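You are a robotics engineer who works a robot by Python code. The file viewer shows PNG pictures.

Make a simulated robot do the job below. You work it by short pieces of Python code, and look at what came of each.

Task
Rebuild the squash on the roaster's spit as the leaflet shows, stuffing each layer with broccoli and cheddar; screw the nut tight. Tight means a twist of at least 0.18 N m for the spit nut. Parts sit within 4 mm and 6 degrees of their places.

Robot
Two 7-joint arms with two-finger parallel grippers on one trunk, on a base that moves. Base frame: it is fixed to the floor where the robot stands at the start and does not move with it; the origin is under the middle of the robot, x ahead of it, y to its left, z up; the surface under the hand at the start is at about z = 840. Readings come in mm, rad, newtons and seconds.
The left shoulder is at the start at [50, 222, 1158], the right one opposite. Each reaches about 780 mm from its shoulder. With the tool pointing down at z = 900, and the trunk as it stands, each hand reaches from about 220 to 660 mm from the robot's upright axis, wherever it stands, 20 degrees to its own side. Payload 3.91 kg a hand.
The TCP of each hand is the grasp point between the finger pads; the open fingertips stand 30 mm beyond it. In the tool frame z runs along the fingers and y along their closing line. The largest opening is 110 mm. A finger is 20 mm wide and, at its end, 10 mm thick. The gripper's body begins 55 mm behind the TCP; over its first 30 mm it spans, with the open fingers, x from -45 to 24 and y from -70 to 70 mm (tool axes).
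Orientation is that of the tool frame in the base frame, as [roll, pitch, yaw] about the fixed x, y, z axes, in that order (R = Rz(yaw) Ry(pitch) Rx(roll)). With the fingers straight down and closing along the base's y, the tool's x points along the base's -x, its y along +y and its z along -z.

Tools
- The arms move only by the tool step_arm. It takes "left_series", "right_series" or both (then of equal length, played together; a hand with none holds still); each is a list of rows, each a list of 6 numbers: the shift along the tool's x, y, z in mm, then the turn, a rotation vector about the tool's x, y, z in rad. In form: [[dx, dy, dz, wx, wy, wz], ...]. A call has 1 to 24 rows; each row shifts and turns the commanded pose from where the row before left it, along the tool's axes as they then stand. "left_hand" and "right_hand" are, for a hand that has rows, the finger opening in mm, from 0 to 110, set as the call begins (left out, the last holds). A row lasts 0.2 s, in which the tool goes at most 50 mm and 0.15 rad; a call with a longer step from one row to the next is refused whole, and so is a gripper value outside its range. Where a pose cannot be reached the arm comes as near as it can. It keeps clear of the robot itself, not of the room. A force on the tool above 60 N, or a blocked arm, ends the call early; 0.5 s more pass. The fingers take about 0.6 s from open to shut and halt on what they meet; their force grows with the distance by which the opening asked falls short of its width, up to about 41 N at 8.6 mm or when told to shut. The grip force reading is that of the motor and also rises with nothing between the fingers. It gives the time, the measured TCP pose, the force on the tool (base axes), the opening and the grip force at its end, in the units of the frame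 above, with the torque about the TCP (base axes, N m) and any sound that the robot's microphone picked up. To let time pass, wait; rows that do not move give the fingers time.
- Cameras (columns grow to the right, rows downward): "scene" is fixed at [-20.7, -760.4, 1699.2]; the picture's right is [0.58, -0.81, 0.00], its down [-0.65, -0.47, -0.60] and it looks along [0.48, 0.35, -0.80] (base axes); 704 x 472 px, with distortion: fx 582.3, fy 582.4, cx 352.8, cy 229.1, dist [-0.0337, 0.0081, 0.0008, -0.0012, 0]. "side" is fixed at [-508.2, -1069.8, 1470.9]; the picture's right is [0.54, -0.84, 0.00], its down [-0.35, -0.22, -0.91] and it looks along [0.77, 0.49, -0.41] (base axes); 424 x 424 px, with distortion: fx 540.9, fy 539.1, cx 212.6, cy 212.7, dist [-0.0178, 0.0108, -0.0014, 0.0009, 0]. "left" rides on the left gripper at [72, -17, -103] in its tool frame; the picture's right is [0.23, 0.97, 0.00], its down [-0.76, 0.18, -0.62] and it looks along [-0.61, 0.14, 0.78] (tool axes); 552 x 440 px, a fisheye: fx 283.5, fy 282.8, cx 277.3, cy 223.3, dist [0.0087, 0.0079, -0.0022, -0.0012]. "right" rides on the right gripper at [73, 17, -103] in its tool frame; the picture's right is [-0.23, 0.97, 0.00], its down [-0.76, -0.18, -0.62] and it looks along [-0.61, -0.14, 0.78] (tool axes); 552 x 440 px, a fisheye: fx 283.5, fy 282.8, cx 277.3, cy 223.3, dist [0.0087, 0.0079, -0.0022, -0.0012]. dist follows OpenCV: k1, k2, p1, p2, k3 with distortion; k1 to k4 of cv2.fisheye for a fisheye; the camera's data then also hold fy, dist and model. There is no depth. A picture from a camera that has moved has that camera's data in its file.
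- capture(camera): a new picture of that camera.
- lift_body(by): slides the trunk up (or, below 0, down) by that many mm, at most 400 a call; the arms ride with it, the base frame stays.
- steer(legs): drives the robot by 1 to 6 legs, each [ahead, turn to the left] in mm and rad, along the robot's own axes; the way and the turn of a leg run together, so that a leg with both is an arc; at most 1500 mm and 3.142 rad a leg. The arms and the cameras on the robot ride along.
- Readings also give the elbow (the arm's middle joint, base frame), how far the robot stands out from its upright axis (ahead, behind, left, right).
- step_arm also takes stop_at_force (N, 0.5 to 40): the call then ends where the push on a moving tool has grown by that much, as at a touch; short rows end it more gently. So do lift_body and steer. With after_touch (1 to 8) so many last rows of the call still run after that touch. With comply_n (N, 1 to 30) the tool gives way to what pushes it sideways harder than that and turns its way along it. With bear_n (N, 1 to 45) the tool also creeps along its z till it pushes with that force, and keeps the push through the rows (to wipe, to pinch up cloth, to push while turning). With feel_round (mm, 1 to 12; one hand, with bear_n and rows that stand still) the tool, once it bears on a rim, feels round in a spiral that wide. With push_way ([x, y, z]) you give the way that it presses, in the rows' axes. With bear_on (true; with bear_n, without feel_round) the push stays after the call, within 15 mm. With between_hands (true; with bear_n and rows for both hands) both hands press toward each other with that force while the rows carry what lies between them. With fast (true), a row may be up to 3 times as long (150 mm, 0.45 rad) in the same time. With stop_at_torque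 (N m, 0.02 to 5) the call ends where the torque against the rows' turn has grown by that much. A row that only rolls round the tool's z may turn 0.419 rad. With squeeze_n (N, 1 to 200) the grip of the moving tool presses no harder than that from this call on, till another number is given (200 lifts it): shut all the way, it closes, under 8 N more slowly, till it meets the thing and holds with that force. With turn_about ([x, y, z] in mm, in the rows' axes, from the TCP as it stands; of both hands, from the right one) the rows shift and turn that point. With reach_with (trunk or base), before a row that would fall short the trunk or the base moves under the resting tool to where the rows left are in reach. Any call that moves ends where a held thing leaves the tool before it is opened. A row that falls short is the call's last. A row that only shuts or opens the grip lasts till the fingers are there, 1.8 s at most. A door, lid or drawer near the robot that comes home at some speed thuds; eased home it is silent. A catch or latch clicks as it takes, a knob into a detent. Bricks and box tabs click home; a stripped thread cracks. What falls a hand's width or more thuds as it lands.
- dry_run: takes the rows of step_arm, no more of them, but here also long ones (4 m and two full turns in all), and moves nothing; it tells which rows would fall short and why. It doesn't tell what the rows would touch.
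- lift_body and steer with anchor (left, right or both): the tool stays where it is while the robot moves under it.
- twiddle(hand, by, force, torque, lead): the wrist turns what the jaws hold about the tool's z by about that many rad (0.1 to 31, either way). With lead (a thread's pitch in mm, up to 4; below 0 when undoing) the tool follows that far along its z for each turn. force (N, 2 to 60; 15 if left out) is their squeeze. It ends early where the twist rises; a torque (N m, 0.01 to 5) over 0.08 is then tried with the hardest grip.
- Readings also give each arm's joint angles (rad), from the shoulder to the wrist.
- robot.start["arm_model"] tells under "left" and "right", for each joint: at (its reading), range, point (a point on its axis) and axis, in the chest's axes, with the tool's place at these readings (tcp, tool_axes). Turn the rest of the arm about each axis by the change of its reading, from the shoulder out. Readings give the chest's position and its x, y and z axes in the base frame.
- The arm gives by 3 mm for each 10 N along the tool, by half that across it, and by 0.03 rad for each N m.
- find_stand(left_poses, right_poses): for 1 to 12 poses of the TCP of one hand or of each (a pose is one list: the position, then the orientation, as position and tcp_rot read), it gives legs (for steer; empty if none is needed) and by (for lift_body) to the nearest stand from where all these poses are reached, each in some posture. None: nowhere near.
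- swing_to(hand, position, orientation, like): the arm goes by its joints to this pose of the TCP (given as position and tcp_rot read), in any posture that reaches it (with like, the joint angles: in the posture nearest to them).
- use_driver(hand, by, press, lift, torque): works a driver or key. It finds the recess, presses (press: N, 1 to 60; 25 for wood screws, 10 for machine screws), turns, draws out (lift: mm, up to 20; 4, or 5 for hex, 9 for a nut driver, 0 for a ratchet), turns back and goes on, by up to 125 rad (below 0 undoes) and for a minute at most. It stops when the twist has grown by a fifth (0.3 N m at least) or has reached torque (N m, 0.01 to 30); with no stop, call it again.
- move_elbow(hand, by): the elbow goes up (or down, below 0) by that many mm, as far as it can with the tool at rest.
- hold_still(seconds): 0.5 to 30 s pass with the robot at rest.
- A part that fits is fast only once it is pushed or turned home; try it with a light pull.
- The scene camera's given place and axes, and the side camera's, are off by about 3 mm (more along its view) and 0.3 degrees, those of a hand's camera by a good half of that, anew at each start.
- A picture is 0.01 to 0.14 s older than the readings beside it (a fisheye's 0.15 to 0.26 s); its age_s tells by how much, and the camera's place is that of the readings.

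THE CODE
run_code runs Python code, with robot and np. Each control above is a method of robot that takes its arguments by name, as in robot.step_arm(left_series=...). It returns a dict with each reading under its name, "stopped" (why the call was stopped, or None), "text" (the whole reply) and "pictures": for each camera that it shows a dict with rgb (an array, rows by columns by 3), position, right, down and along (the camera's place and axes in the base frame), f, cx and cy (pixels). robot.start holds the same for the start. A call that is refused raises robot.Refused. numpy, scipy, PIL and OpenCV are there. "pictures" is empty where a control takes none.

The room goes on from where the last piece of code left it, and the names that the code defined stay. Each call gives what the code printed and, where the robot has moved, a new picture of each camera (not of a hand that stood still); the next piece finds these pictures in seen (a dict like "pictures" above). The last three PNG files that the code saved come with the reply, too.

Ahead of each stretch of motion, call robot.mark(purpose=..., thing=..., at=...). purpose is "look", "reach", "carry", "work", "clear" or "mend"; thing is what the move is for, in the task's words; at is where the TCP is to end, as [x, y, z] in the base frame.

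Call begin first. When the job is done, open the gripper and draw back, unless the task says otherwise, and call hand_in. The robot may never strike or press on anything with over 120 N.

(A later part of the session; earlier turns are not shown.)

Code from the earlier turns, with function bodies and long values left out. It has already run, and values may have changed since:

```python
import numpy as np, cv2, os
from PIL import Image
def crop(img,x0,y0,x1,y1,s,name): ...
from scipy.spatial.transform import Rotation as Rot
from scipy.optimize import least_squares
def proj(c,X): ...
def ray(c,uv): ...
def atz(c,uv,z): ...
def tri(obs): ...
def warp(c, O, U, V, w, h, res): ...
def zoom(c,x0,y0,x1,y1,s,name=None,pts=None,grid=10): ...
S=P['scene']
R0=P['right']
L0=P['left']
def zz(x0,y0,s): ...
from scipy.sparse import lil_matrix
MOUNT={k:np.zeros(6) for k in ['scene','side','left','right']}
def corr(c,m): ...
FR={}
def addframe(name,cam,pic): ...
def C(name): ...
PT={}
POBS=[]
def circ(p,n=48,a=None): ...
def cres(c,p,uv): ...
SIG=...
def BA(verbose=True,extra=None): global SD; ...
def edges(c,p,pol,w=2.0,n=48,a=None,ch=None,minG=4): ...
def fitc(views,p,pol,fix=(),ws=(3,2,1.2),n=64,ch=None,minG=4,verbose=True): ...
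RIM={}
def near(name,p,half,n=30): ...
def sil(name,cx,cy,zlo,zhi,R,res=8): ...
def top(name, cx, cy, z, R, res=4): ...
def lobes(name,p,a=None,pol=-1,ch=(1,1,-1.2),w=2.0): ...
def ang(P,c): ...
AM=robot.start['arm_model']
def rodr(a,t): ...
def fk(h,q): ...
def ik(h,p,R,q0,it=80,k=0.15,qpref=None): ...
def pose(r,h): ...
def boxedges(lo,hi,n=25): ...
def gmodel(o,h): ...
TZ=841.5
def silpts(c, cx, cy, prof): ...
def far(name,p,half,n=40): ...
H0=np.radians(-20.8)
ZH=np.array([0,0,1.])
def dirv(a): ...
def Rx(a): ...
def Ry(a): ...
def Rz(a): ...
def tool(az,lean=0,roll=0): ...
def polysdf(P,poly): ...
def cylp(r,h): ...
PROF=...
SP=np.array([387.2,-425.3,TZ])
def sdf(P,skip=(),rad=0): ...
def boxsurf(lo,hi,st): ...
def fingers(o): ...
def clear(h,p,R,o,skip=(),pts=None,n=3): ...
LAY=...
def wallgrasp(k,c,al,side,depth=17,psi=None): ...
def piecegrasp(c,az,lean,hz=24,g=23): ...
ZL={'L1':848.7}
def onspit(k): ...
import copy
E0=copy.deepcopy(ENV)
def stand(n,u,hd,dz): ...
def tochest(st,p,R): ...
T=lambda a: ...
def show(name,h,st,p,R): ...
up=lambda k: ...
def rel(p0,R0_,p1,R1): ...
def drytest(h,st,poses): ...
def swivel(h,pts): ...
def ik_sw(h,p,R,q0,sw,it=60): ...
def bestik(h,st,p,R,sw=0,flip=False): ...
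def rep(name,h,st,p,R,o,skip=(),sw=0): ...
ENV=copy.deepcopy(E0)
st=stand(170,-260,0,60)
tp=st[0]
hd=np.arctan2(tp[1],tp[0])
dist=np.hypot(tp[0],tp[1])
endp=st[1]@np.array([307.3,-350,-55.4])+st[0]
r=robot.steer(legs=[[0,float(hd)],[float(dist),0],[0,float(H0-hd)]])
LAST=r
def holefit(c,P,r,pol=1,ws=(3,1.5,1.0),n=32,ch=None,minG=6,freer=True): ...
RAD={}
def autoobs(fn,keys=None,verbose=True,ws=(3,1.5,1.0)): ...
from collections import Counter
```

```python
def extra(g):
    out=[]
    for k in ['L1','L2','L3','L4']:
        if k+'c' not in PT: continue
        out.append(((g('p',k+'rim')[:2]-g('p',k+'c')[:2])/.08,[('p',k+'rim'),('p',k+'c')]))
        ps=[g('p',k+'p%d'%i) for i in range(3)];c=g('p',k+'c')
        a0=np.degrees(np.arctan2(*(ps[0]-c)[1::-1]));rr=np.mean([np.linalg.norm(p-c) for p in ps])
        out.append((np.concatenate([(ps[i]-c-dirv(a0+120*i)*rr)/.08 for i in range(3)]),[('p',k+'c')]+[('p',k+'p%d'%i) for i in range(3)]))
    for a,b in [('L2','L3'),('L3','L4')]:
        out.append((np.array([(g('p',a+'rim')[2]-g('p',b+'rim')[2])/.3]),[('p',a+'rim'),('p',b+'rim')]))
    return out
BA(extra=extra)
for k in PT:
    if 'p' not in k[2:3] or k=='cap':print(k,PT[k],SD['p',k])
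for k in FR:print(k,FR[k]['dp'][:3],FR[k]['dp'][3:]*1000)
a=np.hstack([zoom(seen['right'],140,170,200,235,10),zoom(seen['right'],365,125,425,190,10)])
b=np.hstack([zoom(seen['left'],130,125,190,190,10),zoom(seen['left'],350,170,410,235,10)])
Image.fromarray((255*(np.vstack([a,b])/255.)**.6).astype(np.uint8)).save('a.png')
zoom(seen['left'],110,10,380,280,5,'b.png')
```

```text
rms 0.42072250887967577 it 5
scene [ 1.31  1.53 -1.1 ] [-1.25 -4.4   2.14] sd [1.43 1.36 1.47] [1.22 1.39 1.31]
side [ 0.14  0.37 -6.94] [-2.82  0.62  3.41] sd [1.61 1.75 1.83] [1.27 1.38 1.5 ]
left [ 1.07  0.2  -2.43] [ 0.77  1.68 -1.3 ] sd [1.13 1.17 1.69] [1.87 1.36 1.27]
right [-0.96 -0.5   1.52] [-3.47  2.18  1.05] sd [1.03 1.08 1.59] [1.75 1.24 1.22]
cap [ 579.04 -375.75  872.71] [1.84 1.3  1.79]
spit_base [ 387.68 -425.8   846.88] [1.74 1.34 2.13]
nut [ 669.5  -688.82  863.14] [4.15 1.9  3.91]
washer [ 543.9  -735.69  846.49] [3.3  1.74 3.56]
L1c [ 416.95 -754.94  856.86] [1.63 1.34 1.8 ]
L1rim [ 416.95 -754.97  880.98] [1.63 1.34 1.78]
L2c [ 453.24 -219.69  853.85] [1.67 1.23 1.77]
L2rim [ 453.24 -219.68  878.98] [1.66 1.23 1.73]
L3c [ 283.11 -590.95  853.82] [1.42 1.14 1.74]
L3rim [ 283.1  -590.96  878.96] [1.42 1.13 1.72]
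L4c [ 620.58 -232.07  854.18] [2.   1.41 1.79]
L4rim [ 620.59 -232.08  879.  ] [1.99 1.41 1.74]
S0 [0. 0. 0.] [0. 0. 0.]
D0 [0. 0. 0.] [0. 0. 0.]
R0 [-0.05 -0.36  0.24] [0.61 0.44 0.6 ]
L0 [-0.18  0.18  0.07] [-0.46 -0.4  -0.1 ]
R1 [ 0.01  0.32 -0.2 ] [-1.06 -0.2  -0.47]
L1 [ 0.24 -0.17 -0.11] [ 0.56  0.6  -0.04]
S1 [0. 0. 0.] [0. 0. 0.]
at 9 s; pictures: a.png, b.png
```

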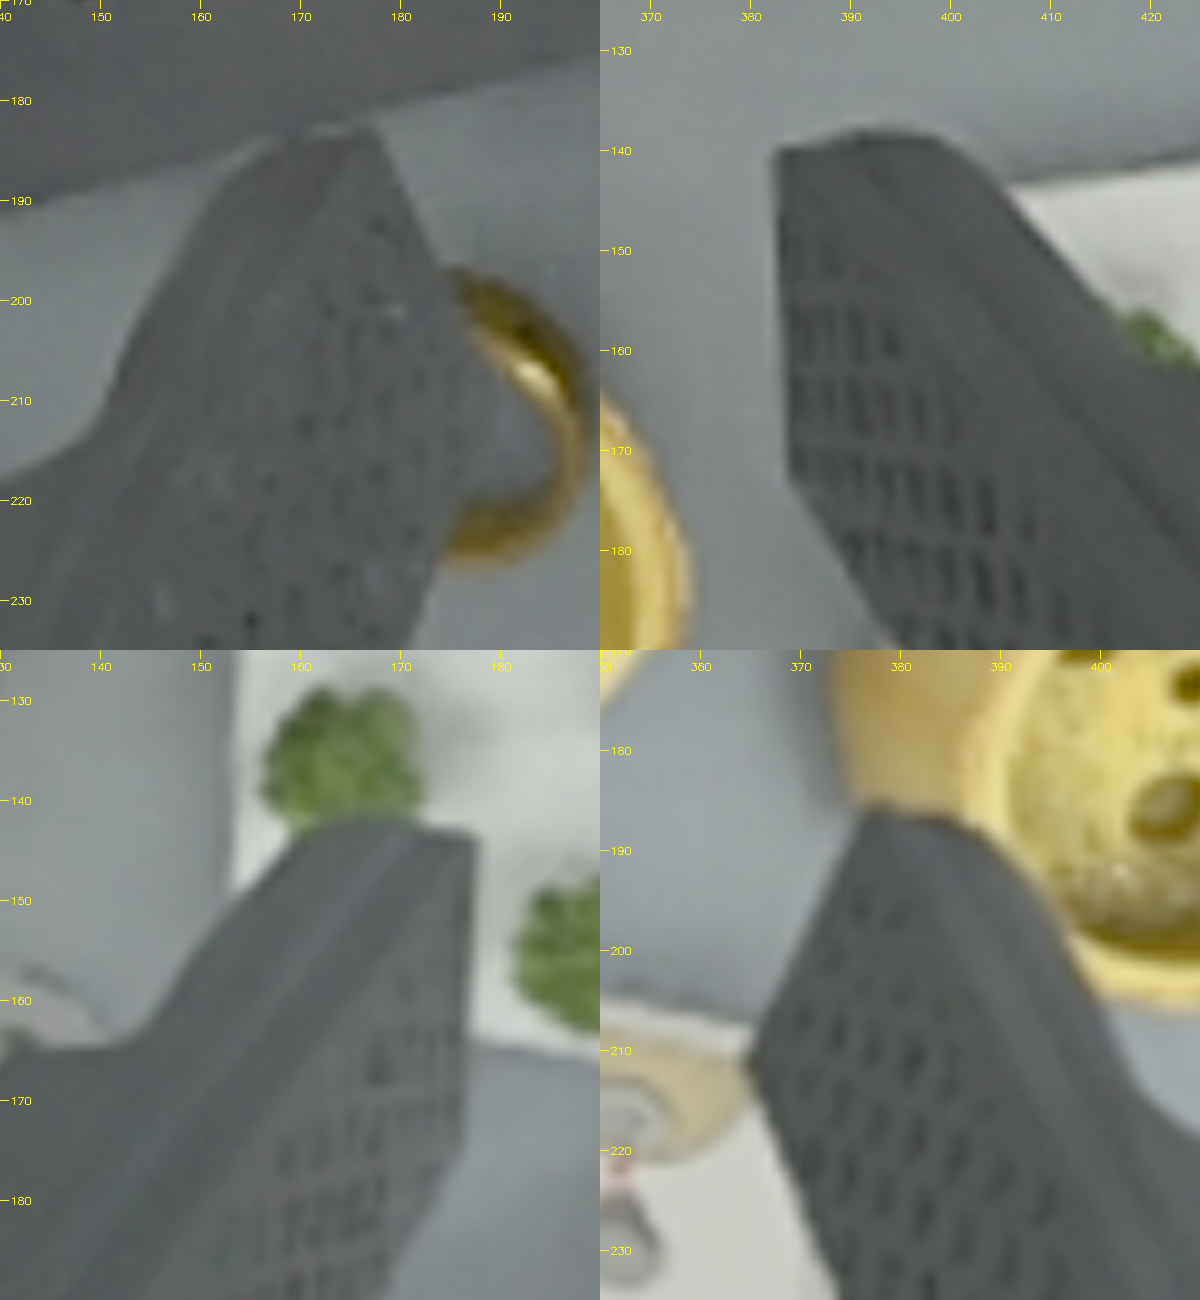

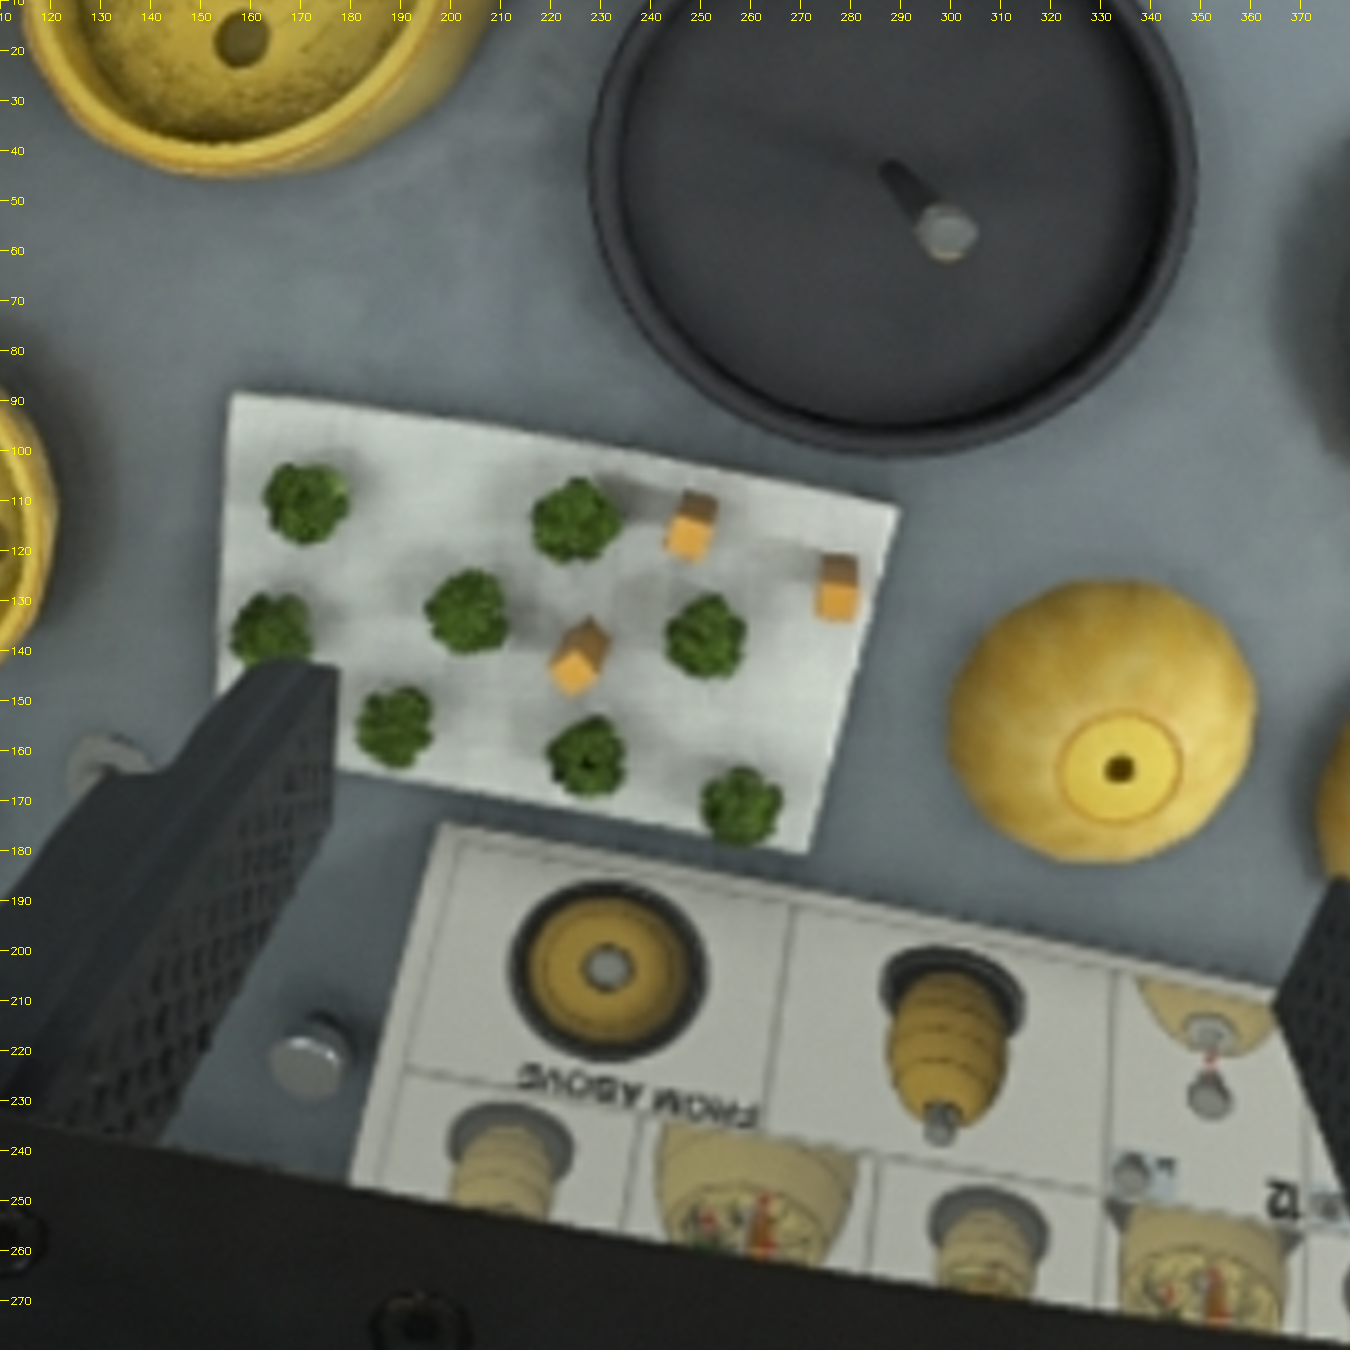

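```python
def camintool(pic,r,h):
    p,R=pose(r,h);A=np.array([pic['right'],pic['down'],pic['along']]).T
    return R.T@(pic['position']-p),R.T@A
for h,a in (('right',R0),('left',L0)):
    x=camintool(a,robot.start,h);y=camintool(seen[h],LAST,h)
    print(h,x[0],y[0],Rot.from_matrix(x[1].T@y[1]).as_rotvec()*1000)
print(seen['right'].keys())
a=np.hstack([zoom(R0,160,170,210,225,12),zoom(R0,365,125,415,180,12)])
Image.fromarray((255*(a/255.)**.7).astype(np.uint8)).save('a.png')
a=np.hstack([zoom(seen['left'],280,35,320,75,16),zoom(S,315,180,355,220,16)])
Image.fromarray(a).save('b.png')
zoom(seen['right'],470,60,552,130,12,'c.png')
```

```text
right [  72.51   16.22 -102.89] [  71.74   17.32 -102.01] [ 0.78  0.54 -0.73]
left [  73.39  -17.28 -102.  ] [  71.97  -16.5  -104.19] [-2.   -0.41  4.33]
dict_keys(['position', 'right', 'down', 'along', 'f', 'cx', 'cy', 'fy', 'dist', 'model', 'age_s', 'rgb'])
at 9 s; pictures: a.png, b.png, c.png
```

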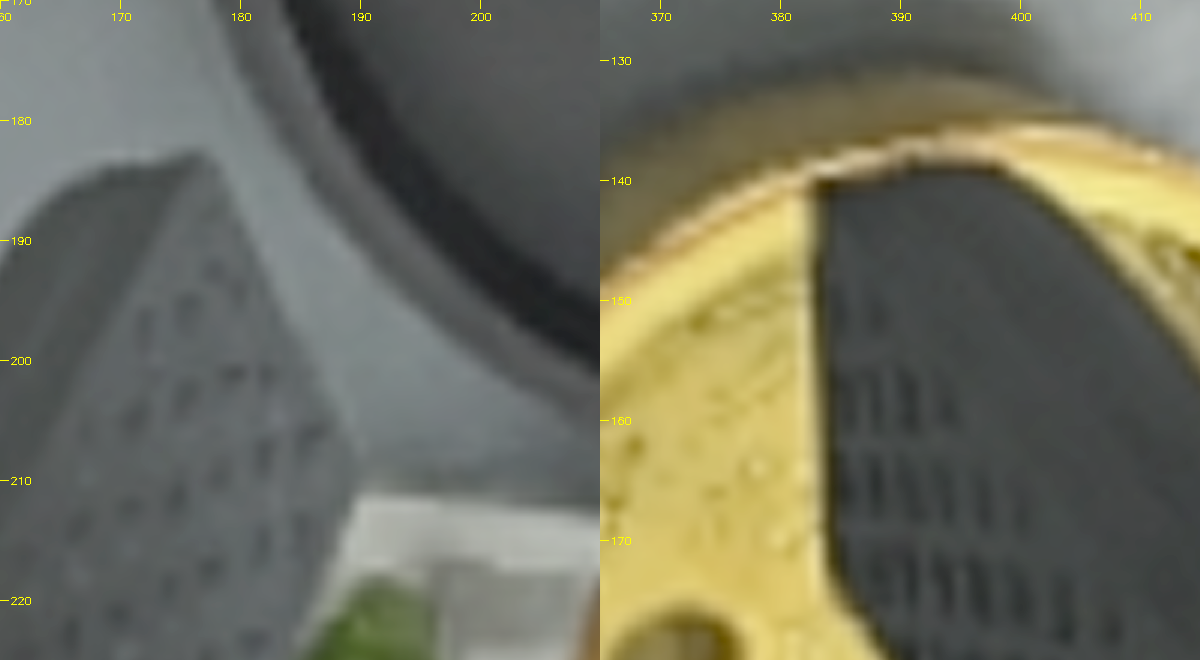

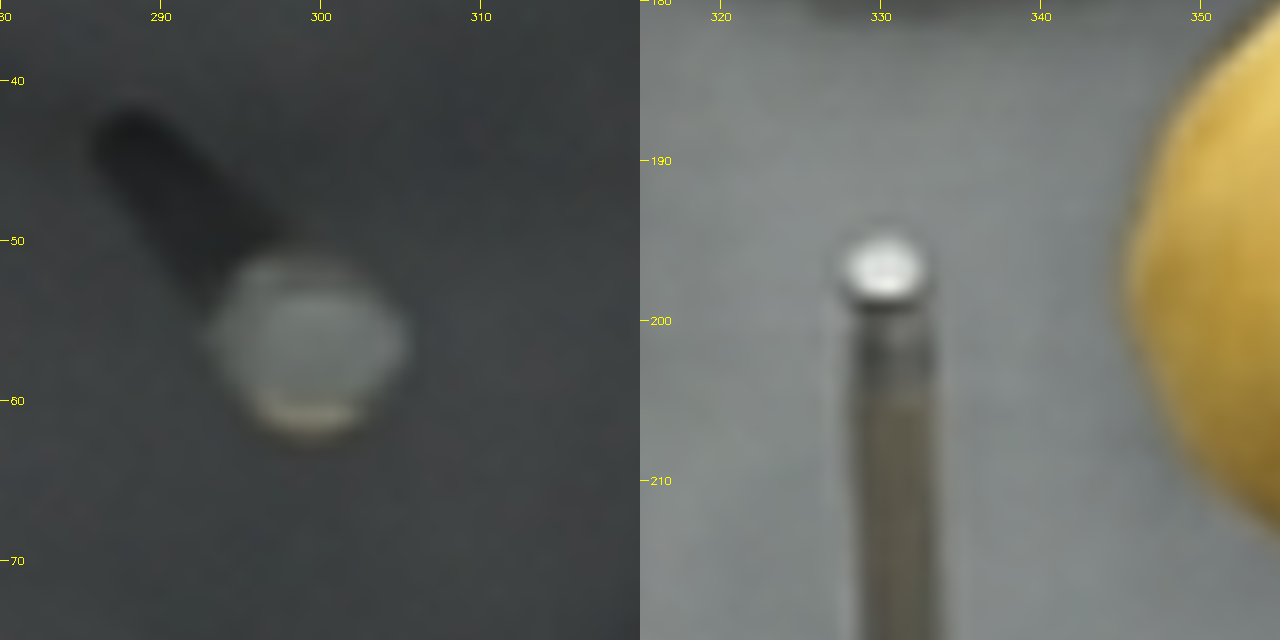

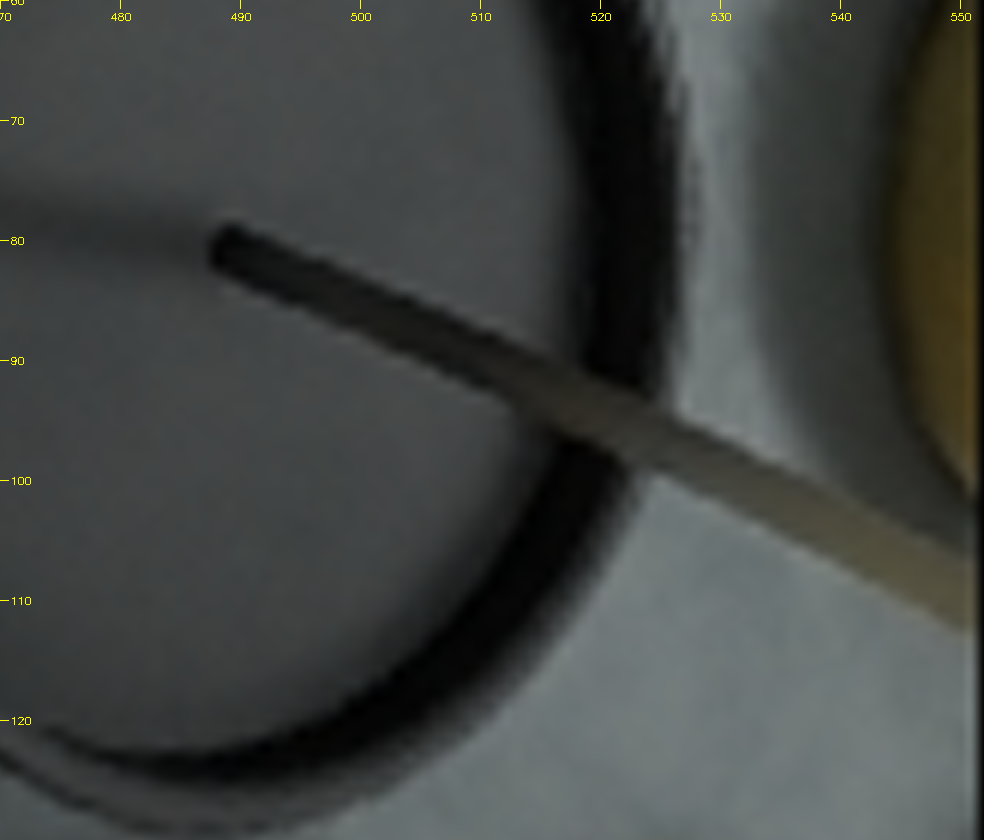

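```python
NOM={}
for h,s,c in (('right',1,R0),('left',-1,L0)):
    al=np.array([-.6066,-s*.1414,.7823]);al/=np.linalg.norm(al);ri=np.array([-s*.2270,.9739,0]);ri-=al*(ri@al);ri/=np.linalg.norm(ri)
    NOM[h]=dict({k:c[k] for k in('f','fy','cx','cy','dist','model')},position=np.array([72.5,s*16.9,-102.8]),right=ri,down=np.cross(al,ri),along=al)
FOBS=[('right',(1,-1),(177.4,182.3)),('right',(-1,-1),(190.5,209.5)),('right',(1,1),(382.4,139.8)),('right',(-1,1),(383.8,173)),
      ('left',(1,-1),(177.9,143.7)),('left',(-1,-1),(176.3,175.5)),('left',(1,1),(376.2,185.3)),('left',(-1,1),(364.4,211.6))]
PT['fing']=np.array([10,55.5,30.])
PT['tip']=np.array([387.7,-425.8,1060.])
POBS+=[('L1','tip',np.array([299.3,56.3]),.2),('S0','tip',np.array([330.3,196.7]),.2),('D0','tip',np.array([185.6,173.8]),.8),('L1','spit_base',np.array([288.4,44.4]),.4),('R1','spit_base',np.array([489.3,80.5]),.4)]
extra0=extra
def extraF(g):
    out=[];f=g('p','fing')
    out.append(((f-[10,55,30])/[.4,1,.3],[('p','fing')]))
    for h,s,uv in FOBS:
        out.append(((proj(corr(NOM[h],g('m',h)),f*[s[0],s[1],1])[0]-uv)/.4,[('m',h),('p','fing')]))
    out.append(((g('p','tip')[:2]-g('p','spit_base')[:2])/.2,[('p','tip'),('p','spit_base')]))
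    return out
extra=lambda g:extra0(g)+extraF(g)
BA(extra=extra)
for k in PT:
    if 'p' not in k[2:3] or k in('cap','tip'):print(k,PT[k],SD['p',k])
for k in FR:print(k,FR[k]['dp'][:3],FR[k]['dp'][3:]*1000)
def CT(h): return corr(NOM[h],MOUNT[h])
for h,s,uv in FOBS: print(h,s,proj(CT(h),PT['fing']*[s[0],s[1],1])[0]-uv)
```

```text
rms 0.4726615800096153 it 4
scene [ 1.56  2.49 -0.68] [-0.86 -3.57  1.8 ] sd [1.11 1.12 1.11] [1.1  1.1  0.97]
side [ 0.8   0.59 -6.62] [-2.91  0.97  3.23] sd [1.44 1.64 1.51] [1.2  1.11 1.34]
left [-0.37  0.01 -2.18] [ 0.78  1.48 -0.93] sd [0.23 0.35 1.36] [1.47 1.13 0.95]
right [-1.6   0.33  2.41] [-3.02  1.69  0.65] sd [0.22 0.36 1.31] [1.51 1.08 0.93]
cap [ 579.1  -377.05  872.62] [1.02 0.4  1.56]
spit_base [ 387.44 -427.03  847.17] [0.79 0.37 1.71]
nut [ 669.7  -689.9   863.03] [3.8  1.34 3.79]
washer [ 544.06 -736.74  846.43] [2.94 1.18 3.44]
L1c [ 417.05 -755.97  856.86] [0.88 0.62 1.56]
L1rim [ 417.05 -755.99  880.97] [0.88 0.62 1.54]
L2c [ 453.42 -221.09  853.7 ] [0.88 0.39 1.53]
L2rim [ 453.42 -221.09  878.84] [0.87 0.39 1.5 ]
L3c [ 283.34 -592.06  853.75] [0.73 0.45 1.51]
L3rim [ 283.34 -592.07  878.86] [0.73 0.45 1.48]
L4c [ 620.69 -233.48  854.11] [1.11 0.54 1.56]
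L4rim [ 620.7  -233.48  878.9 ] [1.11 0.54 1.52]
fing [ 9.75 55.92 30.  ] [0.12 0.5  0.3 ]
tip [ 387.42 -427.05 1062.49] [0.77 0.34 1.47]
S0 [0. 0. 0.] [0. 0. 0.]
D0 [0. 0. 0.] [0. 0. 0.]
R0 [-0.16 -0.65  0.12] [ 0.94 -0.03  0.89]
L0 [-0.2   0.18  0.04] [-0.41 -0.44 -0.21]
R1 [ 0.04  0.26 -0.29] [-0.9   0.07 -0.27]
L1 [ 0.32 -0.01  0.07] [ 0.28  0.9  -0.18]
S1 [0. 0. 0.] [0. 0. 0.]
right (1, -1) [0.04 0.09]
right (-1, -1) [0.22 0.39]
right (1, 1) [-0.04  0.16]
right (-1, 1) [-0.14 -0.53]
left (1, -1) [-0.02 -0.04]
left (-1, -1) [-0.09 -0.25]
left (1, 1) [ 0.56 -0.08]
left (-1, 1) [-0.6   0.25]
at 9 s; pictures: none, as the robot has not moved
```

```python
from scipy.spatial.transform import Slerp
def sync():
    global TZ,SP
    TZ=float(np.mean([PT[k+'rim'][2] for k in('L2','L3','L4') if k+'rim' in PT])-39.3) if 'L4rim' in PT else TZ
    SP=np.array([*PT['tip'][:2],TZ])
    for k,(t,c) in ENV.items():
        if k in LAY and k+'c' in PT and k not in DONE: c[:]=[*PT[k+'c'][:2],TZ]
        elif k in('cap','nut','washer') and k in PT and k not in DONE: c[:]=[*PT[k][:2],TZ]
        elif k in('spit','roaster'): c[:]=SP
    PROF['spit']=cylp(3.9,PT['tip'][2]-TZ)
DONE=set();ENV=copy.deepcopy(E0)
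for k in ENV:
    if k[0] in 'BC': ENV[k][1][:]+=[1.0,-1.7,-2.2]
sync();print(TZ,SP)
z0=PT['spit_base'][2]
for k in ['L1','L2','L3','L4','cap']:
    ZL[k]=z0;z0+=LAY[k]['h'] if k in LAY else 0
print(ZL)
def chest(r): return np.array(r['chest position'],float),np.array(r['chest axes'],float).T
ST={}
def upd(r):
    global LAST
    if 'left_position' in r: LAST=r
    return r
def smooth(way,rad=40,n=400):
    """way: list of (p,R); returns dense list with rounded corners"""
    P=np.array([w[0] for w in way],float);Rs=Rot.from_matrix([w[1] for w in way])
    L=[max(np.linalg.norm(P[i+1]-P[i]),300*(Rs[i].inv()*Rs[i+1]).magnitude(),1e-3) for i in range(len(P)-1)]
    s=np.r_[0,np.cumsum(L)];sl=Slerp(s,Rs);t=np.linspace(0,s[-1],n)
    lin=lambda t:np.array([np.interp(t,s,P[:,i]) for i in range(3)]).T
    Pd=lin(t);Rd=sl(np.clip(t,0,s[-1])).as_matrix()
    for i in range(1,len(P)-1):
        r=rad[i-1] if np.ndim(rad) else rad;r=min(r,L[i-1]*(.5 if i>1 else .9),L[i]*(.5 if i<len(P)-2 else .9))
        if r<=0: continue
        m=(t>s[i]-r)&(t<s[i]+r);u=((t[m]-s[i]+r)/(2*r))[:,None]
        a,b=lin(np.array([s[i]-r,s[i]+r]));Pd[m]=(1-u)**2*a+2*u*(1-u)*P[i]+u*u*b
        ra,rb=[(Rs[i].inv()*x).as_rotvec() for x in sl([s[i]-r,s[i]+r])]
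        if m.any(): Rd[m]=(Rs[i]*Rot.from_rotvec((1-u)**2*ra+u*u*rb)).as_matrix()
    return Pd,Rd
def plan(way,rad=40,vmax=42,wmax=.135,n=None,ease=(2,3)):
    Pd,Rd=smooth(way,rad);Rr=Rot.from_matrix(Rd)
    ds=np.maximum(np.linalg.norm(np.diff(Pd,axis=0),axis=1)/vmax,(Rr[:-1].inv()*Rr[1:]).magnitude()/wmax)+1e-9
    s=np.r_[0,np.cumsum(ds)]
    def prof(N):
        i=np.arange(N);return np.minimum(1,np.minimum((i+1)/(ease[0]+1),(N-i)/(ease[1]+1)))
    if n is None:
        n=1
        while prof(n).sum()<s[-1]: n+=1
    v=prof(n);t=np.cumsum(v)/v.sum()*s[-1];t=np.minimum(t,s[-1])
    Rt=Slerp(s,Rr)(t).as_matrix()
    return [(np.array([np.interp(x,s,Pd[:,i]) for i in range(3)]),Rt[j]) for j,x in enumerate(t)]
def rows(start,ps):
    out=[];p0,R0_=start
    for p,R in ps: out.append([float(v) for v in rel(p0,R0_,p,R)]);p0,R0_=p,R
    return out
def check(h,ps,o,skip=(),held=None,sw=None,verbose=True):
    ch=chest(LAST);q=np.array(LAST[h+'_joint angles']);rg=AM[h]['_rg']
    sw=swivel(h,fk(h,q)[2]) if sw is None else sw;worst={};mg=(9,0)
    for i,(p,R) in enumerate(ps):
        q,e,pts=ik_sw(h,*tochest(ch,p,R),q,sw,it=15)
        m=np.minimum(q-rg[:,0],rg[:,1]-q)
        if e>2: print('IK error row',i,round(e,1))
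        if m.min()<mg[0]:mg=(round(float(m.min()),2),int(m.argmin()+1),i)
        cl=clear(h,p,R,o,skip,pts@ch[1].T+ch[0],6)
        if held is not None: cl+=[(round(float(v),1),'h:'+k) for k,v in sdf(held@R.T+p,skip).items()]
        for v,k in cl:
            if v<worst.get(k,(1e9,))[0]:worst[k]=(v,i)
    if verbose:print(h,len(ps),'rows; joint margin',mg,sorted(worst.items(),key=lambda x:x[1])[:6])
    return q
LAY['L1']['al']=-77.7
gp,gR=wallgrasp('L1',ENV['L1'][1],-77.7,1,depth=19)
pre=(gp-gR[:,2]*70,gR);ch=chest(LAST)
q1,e,mg,j,pts=bestik('right',ch,*pre,sw=5);print(gp,pre[0],q1,e,mg,pts[3])
q0=np.array(LAST['right_joint angles'])
for t in np.linspace(0,1,9):
    p,R,pts,_=fk('right',q0+(q1-q0)*t);p=ch[1]@p+ch[0];R=ch[1]@R;pts=pts@ch[1].T+ch[0]
    print(round(t,2),p.round(),pts[3].round(),R[:,2].round(2),clear('right',p,R,110,pts=pts,n=2))
print(clear('right',gp,gR,26,n=5))
```

```text
839.5670485978372 [ 387.42 -427.05  839.57]
{'L1': np.float64(847.1736411388537), 'L2': np.float64(889.3736411388537), 'L3': np.float64(928.6736411388537), 'L4': np.float64(967.9736411388536), 'cap': np.float64(1007.2736411388536)}
[ 429.98 -815.27  891.89] [ 435.81 -841.99  956.33] [ 1.41  0.63 -1.6   0.53 -1.22  1.65 -0.7 ] 0.000244951905432314 0.35303189033201754 [ 207.09 -769.   1180.15]
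0.0 [ 226. -743. 1163.] [ -46. -811. 1288.] [-0.  0. -1.] [(293.1, 'f:table'), (363.3, 'a:table')]
0.12 [ 233. -787. 1139.] [ -57. -814. 1245.] [ 0.07  0.2  -0.98] [(257.1, 'f:table'), (339.6, 'b:table')]
0.25 [ 245. -818. 1099.] [ -50. -817. 1202.] [ 0.13  0.38 -0.92] [(212.3, 'f:table'), (285.6, 'b:table')]
0.38 [ 267. -832. 1049.] [ -27. -818. 1164.] [ 0.17  0.52 -0.84] [(51.5, 'f:peg4'), (55.4, 'f:peg5')]
0.5 [ 298. -830. 1000.] [  11. -816. 1137.] [ 0.15  0.61 -0.77] [(20.0, 'f:peg4'), (24.6, 'f:peg3')]
0.62 [ 334. -820.  959.] [  59. -812. 1124.] [ 0.1   0.66 -0.75] [(-4.3, 'f:peg3'), (24.6, 'f:peg0')]
0.75 [ 370. -811.  934.] [ 111. -803. 1127.] [ 0.03  0.64 -0.77] [(1.2, 'f:cup1'), (7.6, 'f:L1')]
0.88 [ 404. -817.  930.] [ 162. -789. 1147.] [-0.04  0.55 -0.83] [(6.5, 'f:cup1'), (10.1, 'f:cup2')]
1.0 [ 436. -842.  956.] [ 207. -769. 1180.] [-0.08  0.38 -0.92] [(19.8, 'f:cup2'), (20.7, 'b:knives')]
[(6.2, 'b:knives'), (7.7, 'f:L1'), (15.7, 'f:table'), (16.7, 'f:cup1'), (24.8, 'f:cup2')]
at 9 s; pictures: none, as the robot has not moved
```

```python
PROF['knives']=cylp(55,110)
mid=(np.array([405,-815,1120.]),gR)
q1,e,mg,j,pts=bestik('right',ch,*mid,sw=5);print(q1,e,mg,pts[3])
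for t in np.linspace(0,1,9):
    p,R,pts,_=fk('right',q0+(q1-q0)*t);p=ch[1]@p+ch[0];R=ch[1]@R;pts=pts@ch[1].T+ch[0]
    print(round(t,2),p.round(),pts[3].round(),R[:,2].round(2),clear('right',p,R,110,pts=pts,n=2))
```

```text
[ 1.82  0.86 -1.77  1.   -1.05  1.81 -0.39] 8.676082729742117e-06 0.1922884397326159 [ 146.24 -802.09 1269.11]
0.0 [ 226. -743. 1163.] [ -46. -811. 1288.] [-0.  0. -1.] [(293.1, 'f:table'), (363.3, 'a:table')]
0.12 [ 226. -773. 1149.] [ -59. -813. 1254.] [ 0.05  0.17 -0.98] [(268.9, 'f:table'), (352.0, 'b:table')]
0.25 [ 236. -791. 1126.] [ -54. -816. 1219.] [ 0.09  0.33 -0.94] [(242.4, 'f:table'), (317.9, 'b:table')]
0.38 [ 257. -798. 1102.] [ -33. -820. 1191.] [ 0.11  0.47 -0.88] [(222.5, 'f:table'), (284.5, 'b:table')]
0.5 [ 287. -796. 1082.] [   0. -824. 1175.] [ 0.09  0.56 -0.82] [(56.2, 'f:peg4'), (60.8, 'f:peg5')]
0.62 [ 322. -789. 1070.] [  41. -825. 1175.] [ 0.04  0.61 -0.79] [(56.2, 'f:peg3'), (58.6, 'f:peg4')]
0.75 [ 356. -786. 1070.] [  83. -823. 1191.] [-0.02  0.59 -0.81] [(175.0, 'f:table'), (231.7, 'b:table')]
0.88 [ 385. -793. 1085.] [ 120. -816. 1224.] [-0.07  0.52 -0.85] [(184.2, 'b:table'), (186.6, 'f:table')]
1.0 [ 405. -815. 1120.] [ 146. -802. 1269.] [-0.08  0.38 -0.92] [(151.2, 'b:table'), (186.5, 'a:table')]
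at 9 s; pictures: none, as the robot has not moved
```

```python
def fl(v): return [float(x) for x in v]
def rpy(R): return fl(Rot.from_matrix(R).as_euler('xyz'))
robot.mark(purpose='reach',thing='bottom squash layer',at=fl(gp))
r=upd(robot.swing_to(hand='right',position=fl(mid[0]),orientation=rpy(mid[1]),like=fl(q1)))
print(r['text'])
```

```text
t: 13.6
left_position: [442.0, -450.6, 1173.7]
left_tcp_rot: [-3.141, 0.0, 2.777]
left_wrist_force: [0.4, 0.1, 0.4]
left_wrist_torque: [0.01, 0.0, 0.02]
left_opening: 110.1
left_gripper_force: 0.0
left_joint angles: [1.77, 0.22, -1.328, 1.567, 1.772, -1.854, 1.401]
left_elbow: [475.7, -174.8, 1280.1]
right_position: [405.0, -814.9, 1121.0]
right_tcp_rot: [-2.741, -0.001, 0.218]
right_wrist_force: [0.8, 0.4, -0.3]
right_wrist_torque: [-0.01, -0.01, -0.01]
right_opening: 109.8
right_gripper_force: 0.1
right_joint angles: [1.81, 0.86, -1.733, 1.0, -1.077, 1.834, -0.38]
right_elbow: [146.6, -801.6, 1266.7]
trunk travel left (down, up): [-461.0, 21.0]
robot x, y, heading: [68.2, -303.1, -0.367]
stands out: [619.0, 293.0, 329.0, 498.0]
chest position: [66.0, -303.9, 1217.4]
chest axes: [[0.9336, -0.3584, -0.0001], [0.3584, 0.9336, 0.0001], [0.0001, -0.0001, 1.0]]
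at 14 s; pictures: scene, right, side
```

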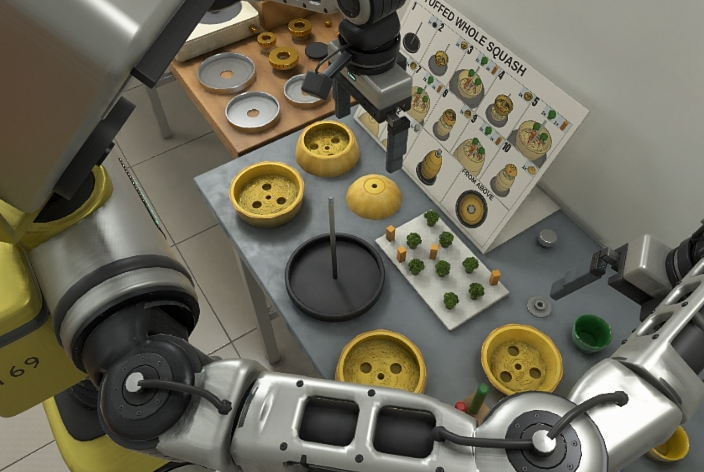

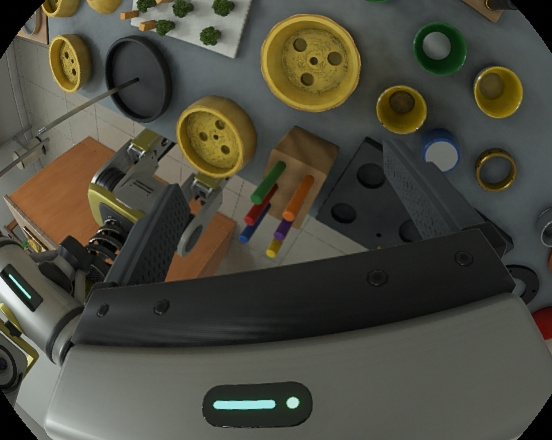

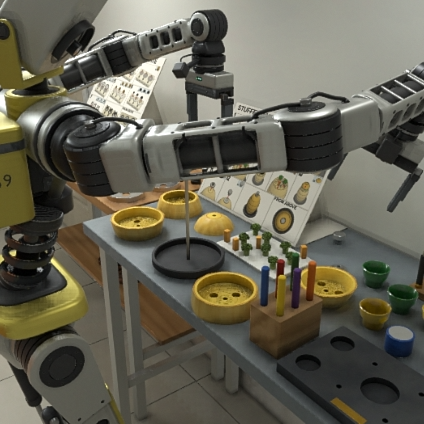

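```python
addframe('R2','right',seen['right']);FR['R2']['tcp']=pose(LAST,'right')
autoobs('R2',ws=(4,2,1))
print(proj(C('R2'),[PT['tip'],PT['spit_base']]))
zoom(seen['right'],20,60,160,150,9,'a.png',pts=proj(C('R2'),[PT['tip'],PT['spit_base']]))
BA(extra=extra)
def showBA():
    for k in PT:
        if 'p' not in k[2:3] or k in('cap','tip'):print(k,PT[k],SD['p',k])
    for k in FR:
        if FR[k]['cam'] in NOM:print(k,FR[k]['dp'][:3],FR[k]['dp'][3:]*1000)
showBA()
def toolfromcam(c,h):
    t=CT(h);A=np.array([c['right'],c['down'],c['along']]).T;B=np.array([t['right'],t['down'],t['along']]).T
    R=A@B.T;return c['position']-R@t['position'],R
FR['R0']['tcp']=pose(robot.start,'right');FR['L0']['tcp']=pose(robot.start,'left')
for k in ['R0','L0','R2']:
    h=FR[k]['cam'];v=toolfromcam(C(k),h);w=toolfromcam(corr(FR[k]['raw'],MOUNT[h]),h)
    print(k,'tcp read - vis',FR[k]['tcp'][0]-v[0],Rot.from_matrix(FR[k]['tcp'][1]@v[1].T).as_rotvec()*1e3,'cam read - vis',w[0]-v[0])
```

```text
R2 [('L1c', [-1.5, -1.2]), ('L1rim', [-1.4, -1.1]), ('L1p0', [-1.5, -1.1]), ('L1p1', [-1.4, -1.1]), ('L1p2', [-1.4, -1.1]), ('L2c', [-0.6, -0.3]), ('L2rim', [-0.5, -0.2]), ('L2p0', [-0.5, -0.2]), ('L2p1', [-0.7, -0.2]), ('L3c', [-1.5, -0.7]), ('L3rim', [-1.2, -0.7]), ('L3p0', [-1.3, -0.7]), ('L3p1', [-1.2, -0.7])]
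[[ 37.9  134.86]
 [138.3   79.57]]
rms 0.5401888403278459 it 6
scene [1.75 1.34 0.77] [-1.56 -4.04  1.28] sd [0.99 1.01 0.96] [0.98 1.04 0.88]
side [ 1.32 -0.14 -4.85] [-3.3   0.34  3.28] sd [1.33 1.4  1.37] [1.09 1.09 1.19]
left [-0.34  0.   -1.6 ] [ 1.02  1.56 -1.53] sd [0.23 0.3  0.7 ] [1.39 1.14 0.93]
right [-1.54  0.42  3.02] [-2.51  2.14  0.25] sd [0.19 0.27 0.64] [1.12 0.89 0.8 ]
cap [ 579.05 -376.56  872.84] [0.45 0.37 0.77]
spit_base [ 387.76 -426.65  847.5 ] [0.37 0.34 1.05]
nut [ 670.06 -688.91  862.91] [3.63 1.26 3.49]
washer [ 544.59 -735.79  846.37] [2.77 1.07 3.11]
L1c [ 417.74 -755.09  856.77] [0.33 0.35 0.71]
L1rim [ 417.73 -755.13  880.85] [0.33 0.35 0.7 ]
L2c [ 453.44 -220.92  853.87] [0.41 0.38 0.7 ]
L2rim [ 453.43 -220.91  878.94] [0.41 0.38 0.68]
L3c [ 283.98 -591.41  853.9 ] [0.3  0.3  0.66]
L3rim [ 283.98 -591.43  878.95] [0.3  0.3  0.65]
L4c [ 620.51 -233.13  854.19] [0.58 0.52 0.77]
L4rim [ 620.51 -233.14  878.97] [0.58 0.52 0.72]
fing [ 9.7  55.67 29.88] [0.1  0.25 0.3 ]
tip [ 387.74 -426.68 1062.67] [0.35 0.31 0.96]
R0 [-0.06 -0.58  0.14] [0.62 0.33 0.7 ]
L0 [-0.23  0.11 -0.03] [-0.15 -0.64 -0.3 ]
R1 [ 0.71  0.34 -0.29] [-0.96  0.65 -0.07]
L1 [ 0.66 -0.04  0.16] [ 0.17  1.66 -0.25]
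R2 [0.76 0.42 0.04] [-0.18  0.43  0.03]
R0 tcp read - vis [0.48 0.61 0.46] [-0.77 -0.9   0.47] cam read - vis [ 0.42 -0.08  0.51]
L0 tcp read - vis [0.79 0.83 0.76] [ 3.18 -0.01 -1.13] cam read - vis [-0.15  0.29 -0.1 ]
R2 tcp read - vis [0.03 1.4  1.51] [-1.5  -0.31  2.27] cam read - vis [0.37 0.85 0.06]
at 14 s; pictures: a.png
```

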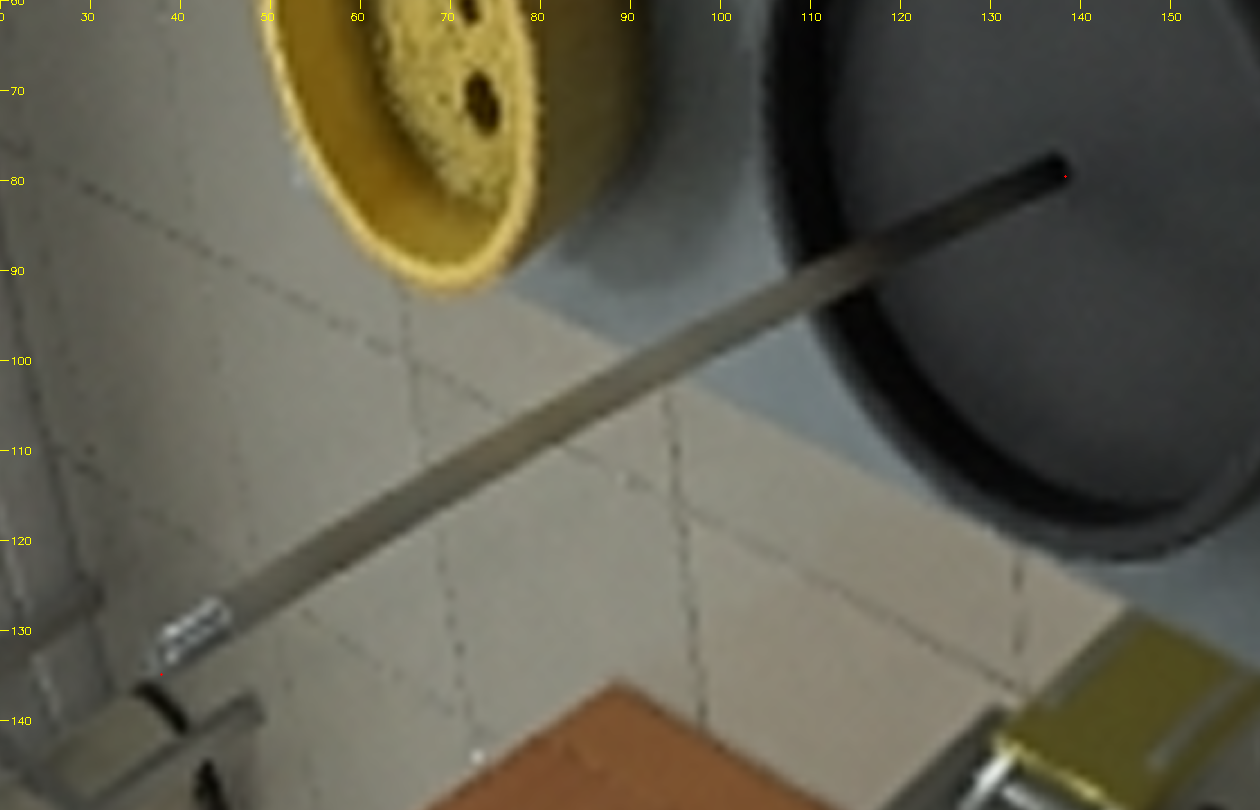

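```python
import inspect
src_sig=np.array([.55,.55,.55,.0013,.0013,.0013])
_ba=BA
def BA(verbose=True,extra=None):
    keys=[('m',k,6) for k in MOUNT]+[('f',k,6) for k in FR if FR[k]['cam'] in NOM]+[('p',k,3) for k in PT]
    get=lambda t,k: MOUNT[k] if t=='m' else FR[k]['dp'] if t=='f' else PT[k]
    idx={};i=0
    for t,k,n in keys: idx[t,k]=slice(i,i+n);i+=n
    x=np.concatenate([get(t,k) for t,k,n in keys]).astype(float);sc=np.ones(len(x))
    for t,k,n in keys:
        if n==6: sc[idx[t,k]]=[1,1,1,.002,.002,.002]
    byf={fn:[o for o in POBS if o[0]==fn and o[1] in PT] for fn in FR}
    def small(x):
        out=[(x[idx['m',k]]/SIG[k],[('m',k)]) for k in MOUNT]+[(x[idx['f',k]]/src_sig,[('f',k)]) for k in FR if ('f',k) in idx]
        return out+(extra(lambda t,k:x[idx[t,k]]) if extra else [])
    from scipy.optimize._numdiff import approx_derivative,group_columns
    b=small(x);sp_=lil_matrix((sum(len(r) for r,_ in b),len(x)),dtype=int);j=0
    for r,dep in b:
        for d in dep: sp_[j:j+len(r),idx[d]]=1
        j+=len(r)
    grp=group_columns(sp_);f=lambda y:np.concatenate([r for r,_ in small(y*sc)])
    for it in range(8):
        r=f(x/sc);J=approx_derivative(f,x/sc,method='2-point',abs_step=1e-4,f0=r,sparsity=(sp_,grp)).toarray();Js=[J];rs=[r]
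        for fn,os_ in byf.items():
            if not os_: continue
            F=FR[fn];m=x[idx['m',F['cam']]]+(x[idx['f',fn]] if ('f',fn) in idx else 0)
            X=np.array([x[idx['p',o[1]]] for o in os_]);uv=np.array([o[2] for o in os_]);s=np.array([o[3] for o in os_])[:,None]
            c=corr(F['raw'],m);u0=proj(c,X);J=np.zeros((len(os_),2,len(x)))
            for a in range(6):
                mm=m.copy();mm[a]+=1e-3*(1 if a<3 else .002);d=(proj(corr(F['raw'],mm),X)-u0)/1e-3/s
                J[:,:,idx['m',F['cam']].start+a]=d
                if ('f',fn) in idx:J[:,:,idx['f',fn].start+a]=d
            for a in range(3):
                d=(proj(c,X+np.eye(3)[a]*1e-3)-u0)/1e-3/s
                for n_,o in enumerate(os_):J[n_,:,idx['p',o[1]].start+a]=d[n_]
            Js.append(J.reshape(-1,len(x)));rs.append(((u0-uv)/s).ravel())
        J=np.vstack(Js);r=np.concatenate(rs);w=1/(1+(r/2.5)**2)
        H=(J*w[:,None]).T@J+1e-5*np.eye(len(x));dy=-np.linalg.solve(H,J.T@(w*r));x=x+dy*sc
        if np.abs(dy).max()<.01:break
    sd=np.sqrt(np.diag(np.linalg.inv(H)))*sc
    global SD;SD={k:sd[v] for k,v in idx.items()}
    for t,k,n in keys:get(t,k)[:]=x[idx[t,k]]
    if verbose:
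        print('rms',round(np.sqrt(np.mean(r**2)),2),'it',it)
        for k in NOM: print(k,MOUNT[k][:3],MOUNT[k][3:]*1000,'sd',SD['m',k][:3],SD['m',k][3:]*1000)
def camfromtool(p,R,t):
    d=dict(t);d['position']=p+R@t['position']
    for k in('right','down','along'):d[k]=R@t[k]
    return d
def blend(a,b,w): return a[0]+(b[0]-a[0])*w,a[1]@Rot.from_rotvec(w*Rot.from_matrix(a[1].T@b[1]).as_rotvec()).as_matrix()
def fused(pic,tcp,h):
    t=NOM[h];c=corr(pic,np.zeros(6));A=np.array([c['right'],c['down'],c['along']]).T;R=A@np.array([t['right'],t['down'],t['along']])
    p,R=blend((c['position']-R@t['position'],R),tcp,.5)
    d=camfromtool(p,R,t);d['rgb']=pic['rgb'];return d
FR['R1']['tcp']=(np.array([226.4,-742.4,1161.6]),Rot.from_euler('xyz',[-3.141,0,2.774]).as_matrix())
FR['L1']['tcp']=(np.array([441.7,-450.9,1173.7]),Rot.from_euler('xyz',[-3.141,0,2.777]).as_matrix())
for k,F in FR.items():
    if 'tcp' in F: F['pic']=F['raw'];F['raw']=fused(F['raw'],F['tcp'],F['cam'])
POBS+=[('R2','spit_base',np.array([137.4,78.6]),.4)]
BA(extra=extra);sync();showBA()
CUR={'right':toolfromcam(C('R2'),'right'),'left':toolfromcam(C('L1'),'left')}
def brief(r,hs):
    s='t=%.1f stopped=%s'%(r['t'],r['stopped'])
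    for h in hs:
        p,R=pose(r,h);s+='\n %s p=%s open=%.1f grip=%.1f F=%s M=%s q=%s elbz=%d'%(h,p,r[h+'_opening'],r[h+'_gripper_force'],r[h+'_wrist_force'],r[h+'_wrist_torque'],np.round(r[h+'_joint angles'],2),r[h+'_elbow'][2])
    std={'t','stopped','text','pictures','trunk travel left (down, up)','robot x, y, heading','stands out','chest position','chest axes'}
    for k,v in r.items():
        if k not in std and not any(k==h+'_'+x for h in NOM for x in('position','tcp_rot','wrist_force','wrist_torque','opening','gripper_force','joint angles','elbow')): s+='\n %s: %s'%(k,v)
    print(s)
def run(ps,dry=False,**kw):
    a={h+'_series':rows(CUR[h],p) for h,p in ps.items()}
    if dry: t=robot.dry_run(**a)['text'];print(t);return 'every row is in reach' in t
    r=upd(robot.step_arm(**a,**kw));brief(r,ps.keys())
    for h,p in ps.items():
        m=pose(r,h);d=m[0]-p[-1][0];print(' ',h,'read-target',d,(Rot.from_matrix(m[1]@p[-1][1].T).as_rotvec()*1e3).round())
        CUR[h]=blend(p[-1],m,.4) if (r['stopped'] is None and np.linalg.norm(d)<2.5) else m
    return r
gp,gR=wallgrasp('L1',ENV['L1'][1],-77.7,1,depth=19)
wR=[CUR['right'],(gp-gR[:,2]*60,gR),(gp,gR)]
g2=wallgrasp('L2',ENV['L2'][1],T(110+17.7),1,depth=19)
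park2=(g2[0]-g2[1][:,2]*70+ZH*90,g2[1])
wL=[CUR['left'],(CUR['left'][0]*.45+park2[0]*.55+ZH*45,blend(CUR['left'],park2,.55)[1]),park2]
n=max(len(plan(wR)),len(plan(wL)));psR=plan(wR,n=n);psL=plan(wL,rad=120,n=n)
check('right',psR,26);check('left',psL,26);print(park2[0])
run({'right':psR,'left':psL},dry=True)
```

```text
rms 0.51 it 4
right [-1.42  0.44  3.24] [-1.74  1.2   0.14] sd [0.21 0.29 0.75] [1.26 1.07 0.93]
left [-0.21  0.08 -1.64] [ 1.53  0.77 -0.86] sd [0.25 0.31 0.81] [1.5  1.25 1.07]
cap [ 578.87 -376.55  872.49] [0.56 0.46 0.91]
spit_base [ 387.8  -426.4   846.78] [0.44 0.42 1.04]
nut [ 669.85 -689.03  862.53] [3.64 1.31 3.53]
washer [ 544.35 -735.86  846.01] [2.78 1.13 3.16]
L1c [ 417.49 -755.11  856.44] [0.43 0.49 0.86]
L1rim [ 417.48 -755.14  880.55] [0.43 0.49 0.84]
L2c [ 453.38 -220.81  853.51] [0.51 0.48 0.84]
L2rim [ 453.37 -220.8   878.63] [0.51 0.48 0.82]
L3c [ 283.73 -591.28  853.59] [0.4  0.4  0.81]
L3rim [ 283.73 -591.29  878.65] [0.4 0.4 0.8]
L4c [ 620.33 -233.2   853.88] [0.69 0.61 0.9 ]
L4rim [ 620.34 -233.2   878.69] [0.69 0.61 0.85]
fing [ 9.7  55.64 29.93] [0.1  0.29 0.29]
tip [ 387.77 -426.42 1062.32] [0.43 0.39 1.03]
R0 [-0.17 -0.83  0.14] [0.2  0.47 0.89]
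L0 [-0.34 -0.04 -0.08] [ 0.27 -0.29 -0.47]
R1 [ 1.18  0.3  -0.33] [-0.67  0.61 -0.64]
L1 [1.07 0.47 0.1 ] [-0.31  0.96 -0.07]
R2 [1.22 0.41 0.22] [0.23 0.34 0.77]
right 11 rows; joint margin (0.18, 6, 0) [('f:L1', (7.7, 10)), ('f:table', (15.7, 10)), ('f:cup1', (17.3, 9)), ('f:cup2', (25.3, 9)), ('b:knives', (27.0, 10)), ('b:cup2', (35.4, 10))]
left 11 rows; joint margin (0.17, 6, 0) [('f:table', (167.5, 10)), ('b:table', (227.5, 10)), ('b:leaflet', (285.0, 10)), ('f:leaflet', (300.9, 0)), ('a:table', (303.2, 10)), ('a:leaflet', (323.5, 10))]
[ 468.78 -139.93 1040.71]
every row is in reach
at 14 s; pictures: scene, side
```

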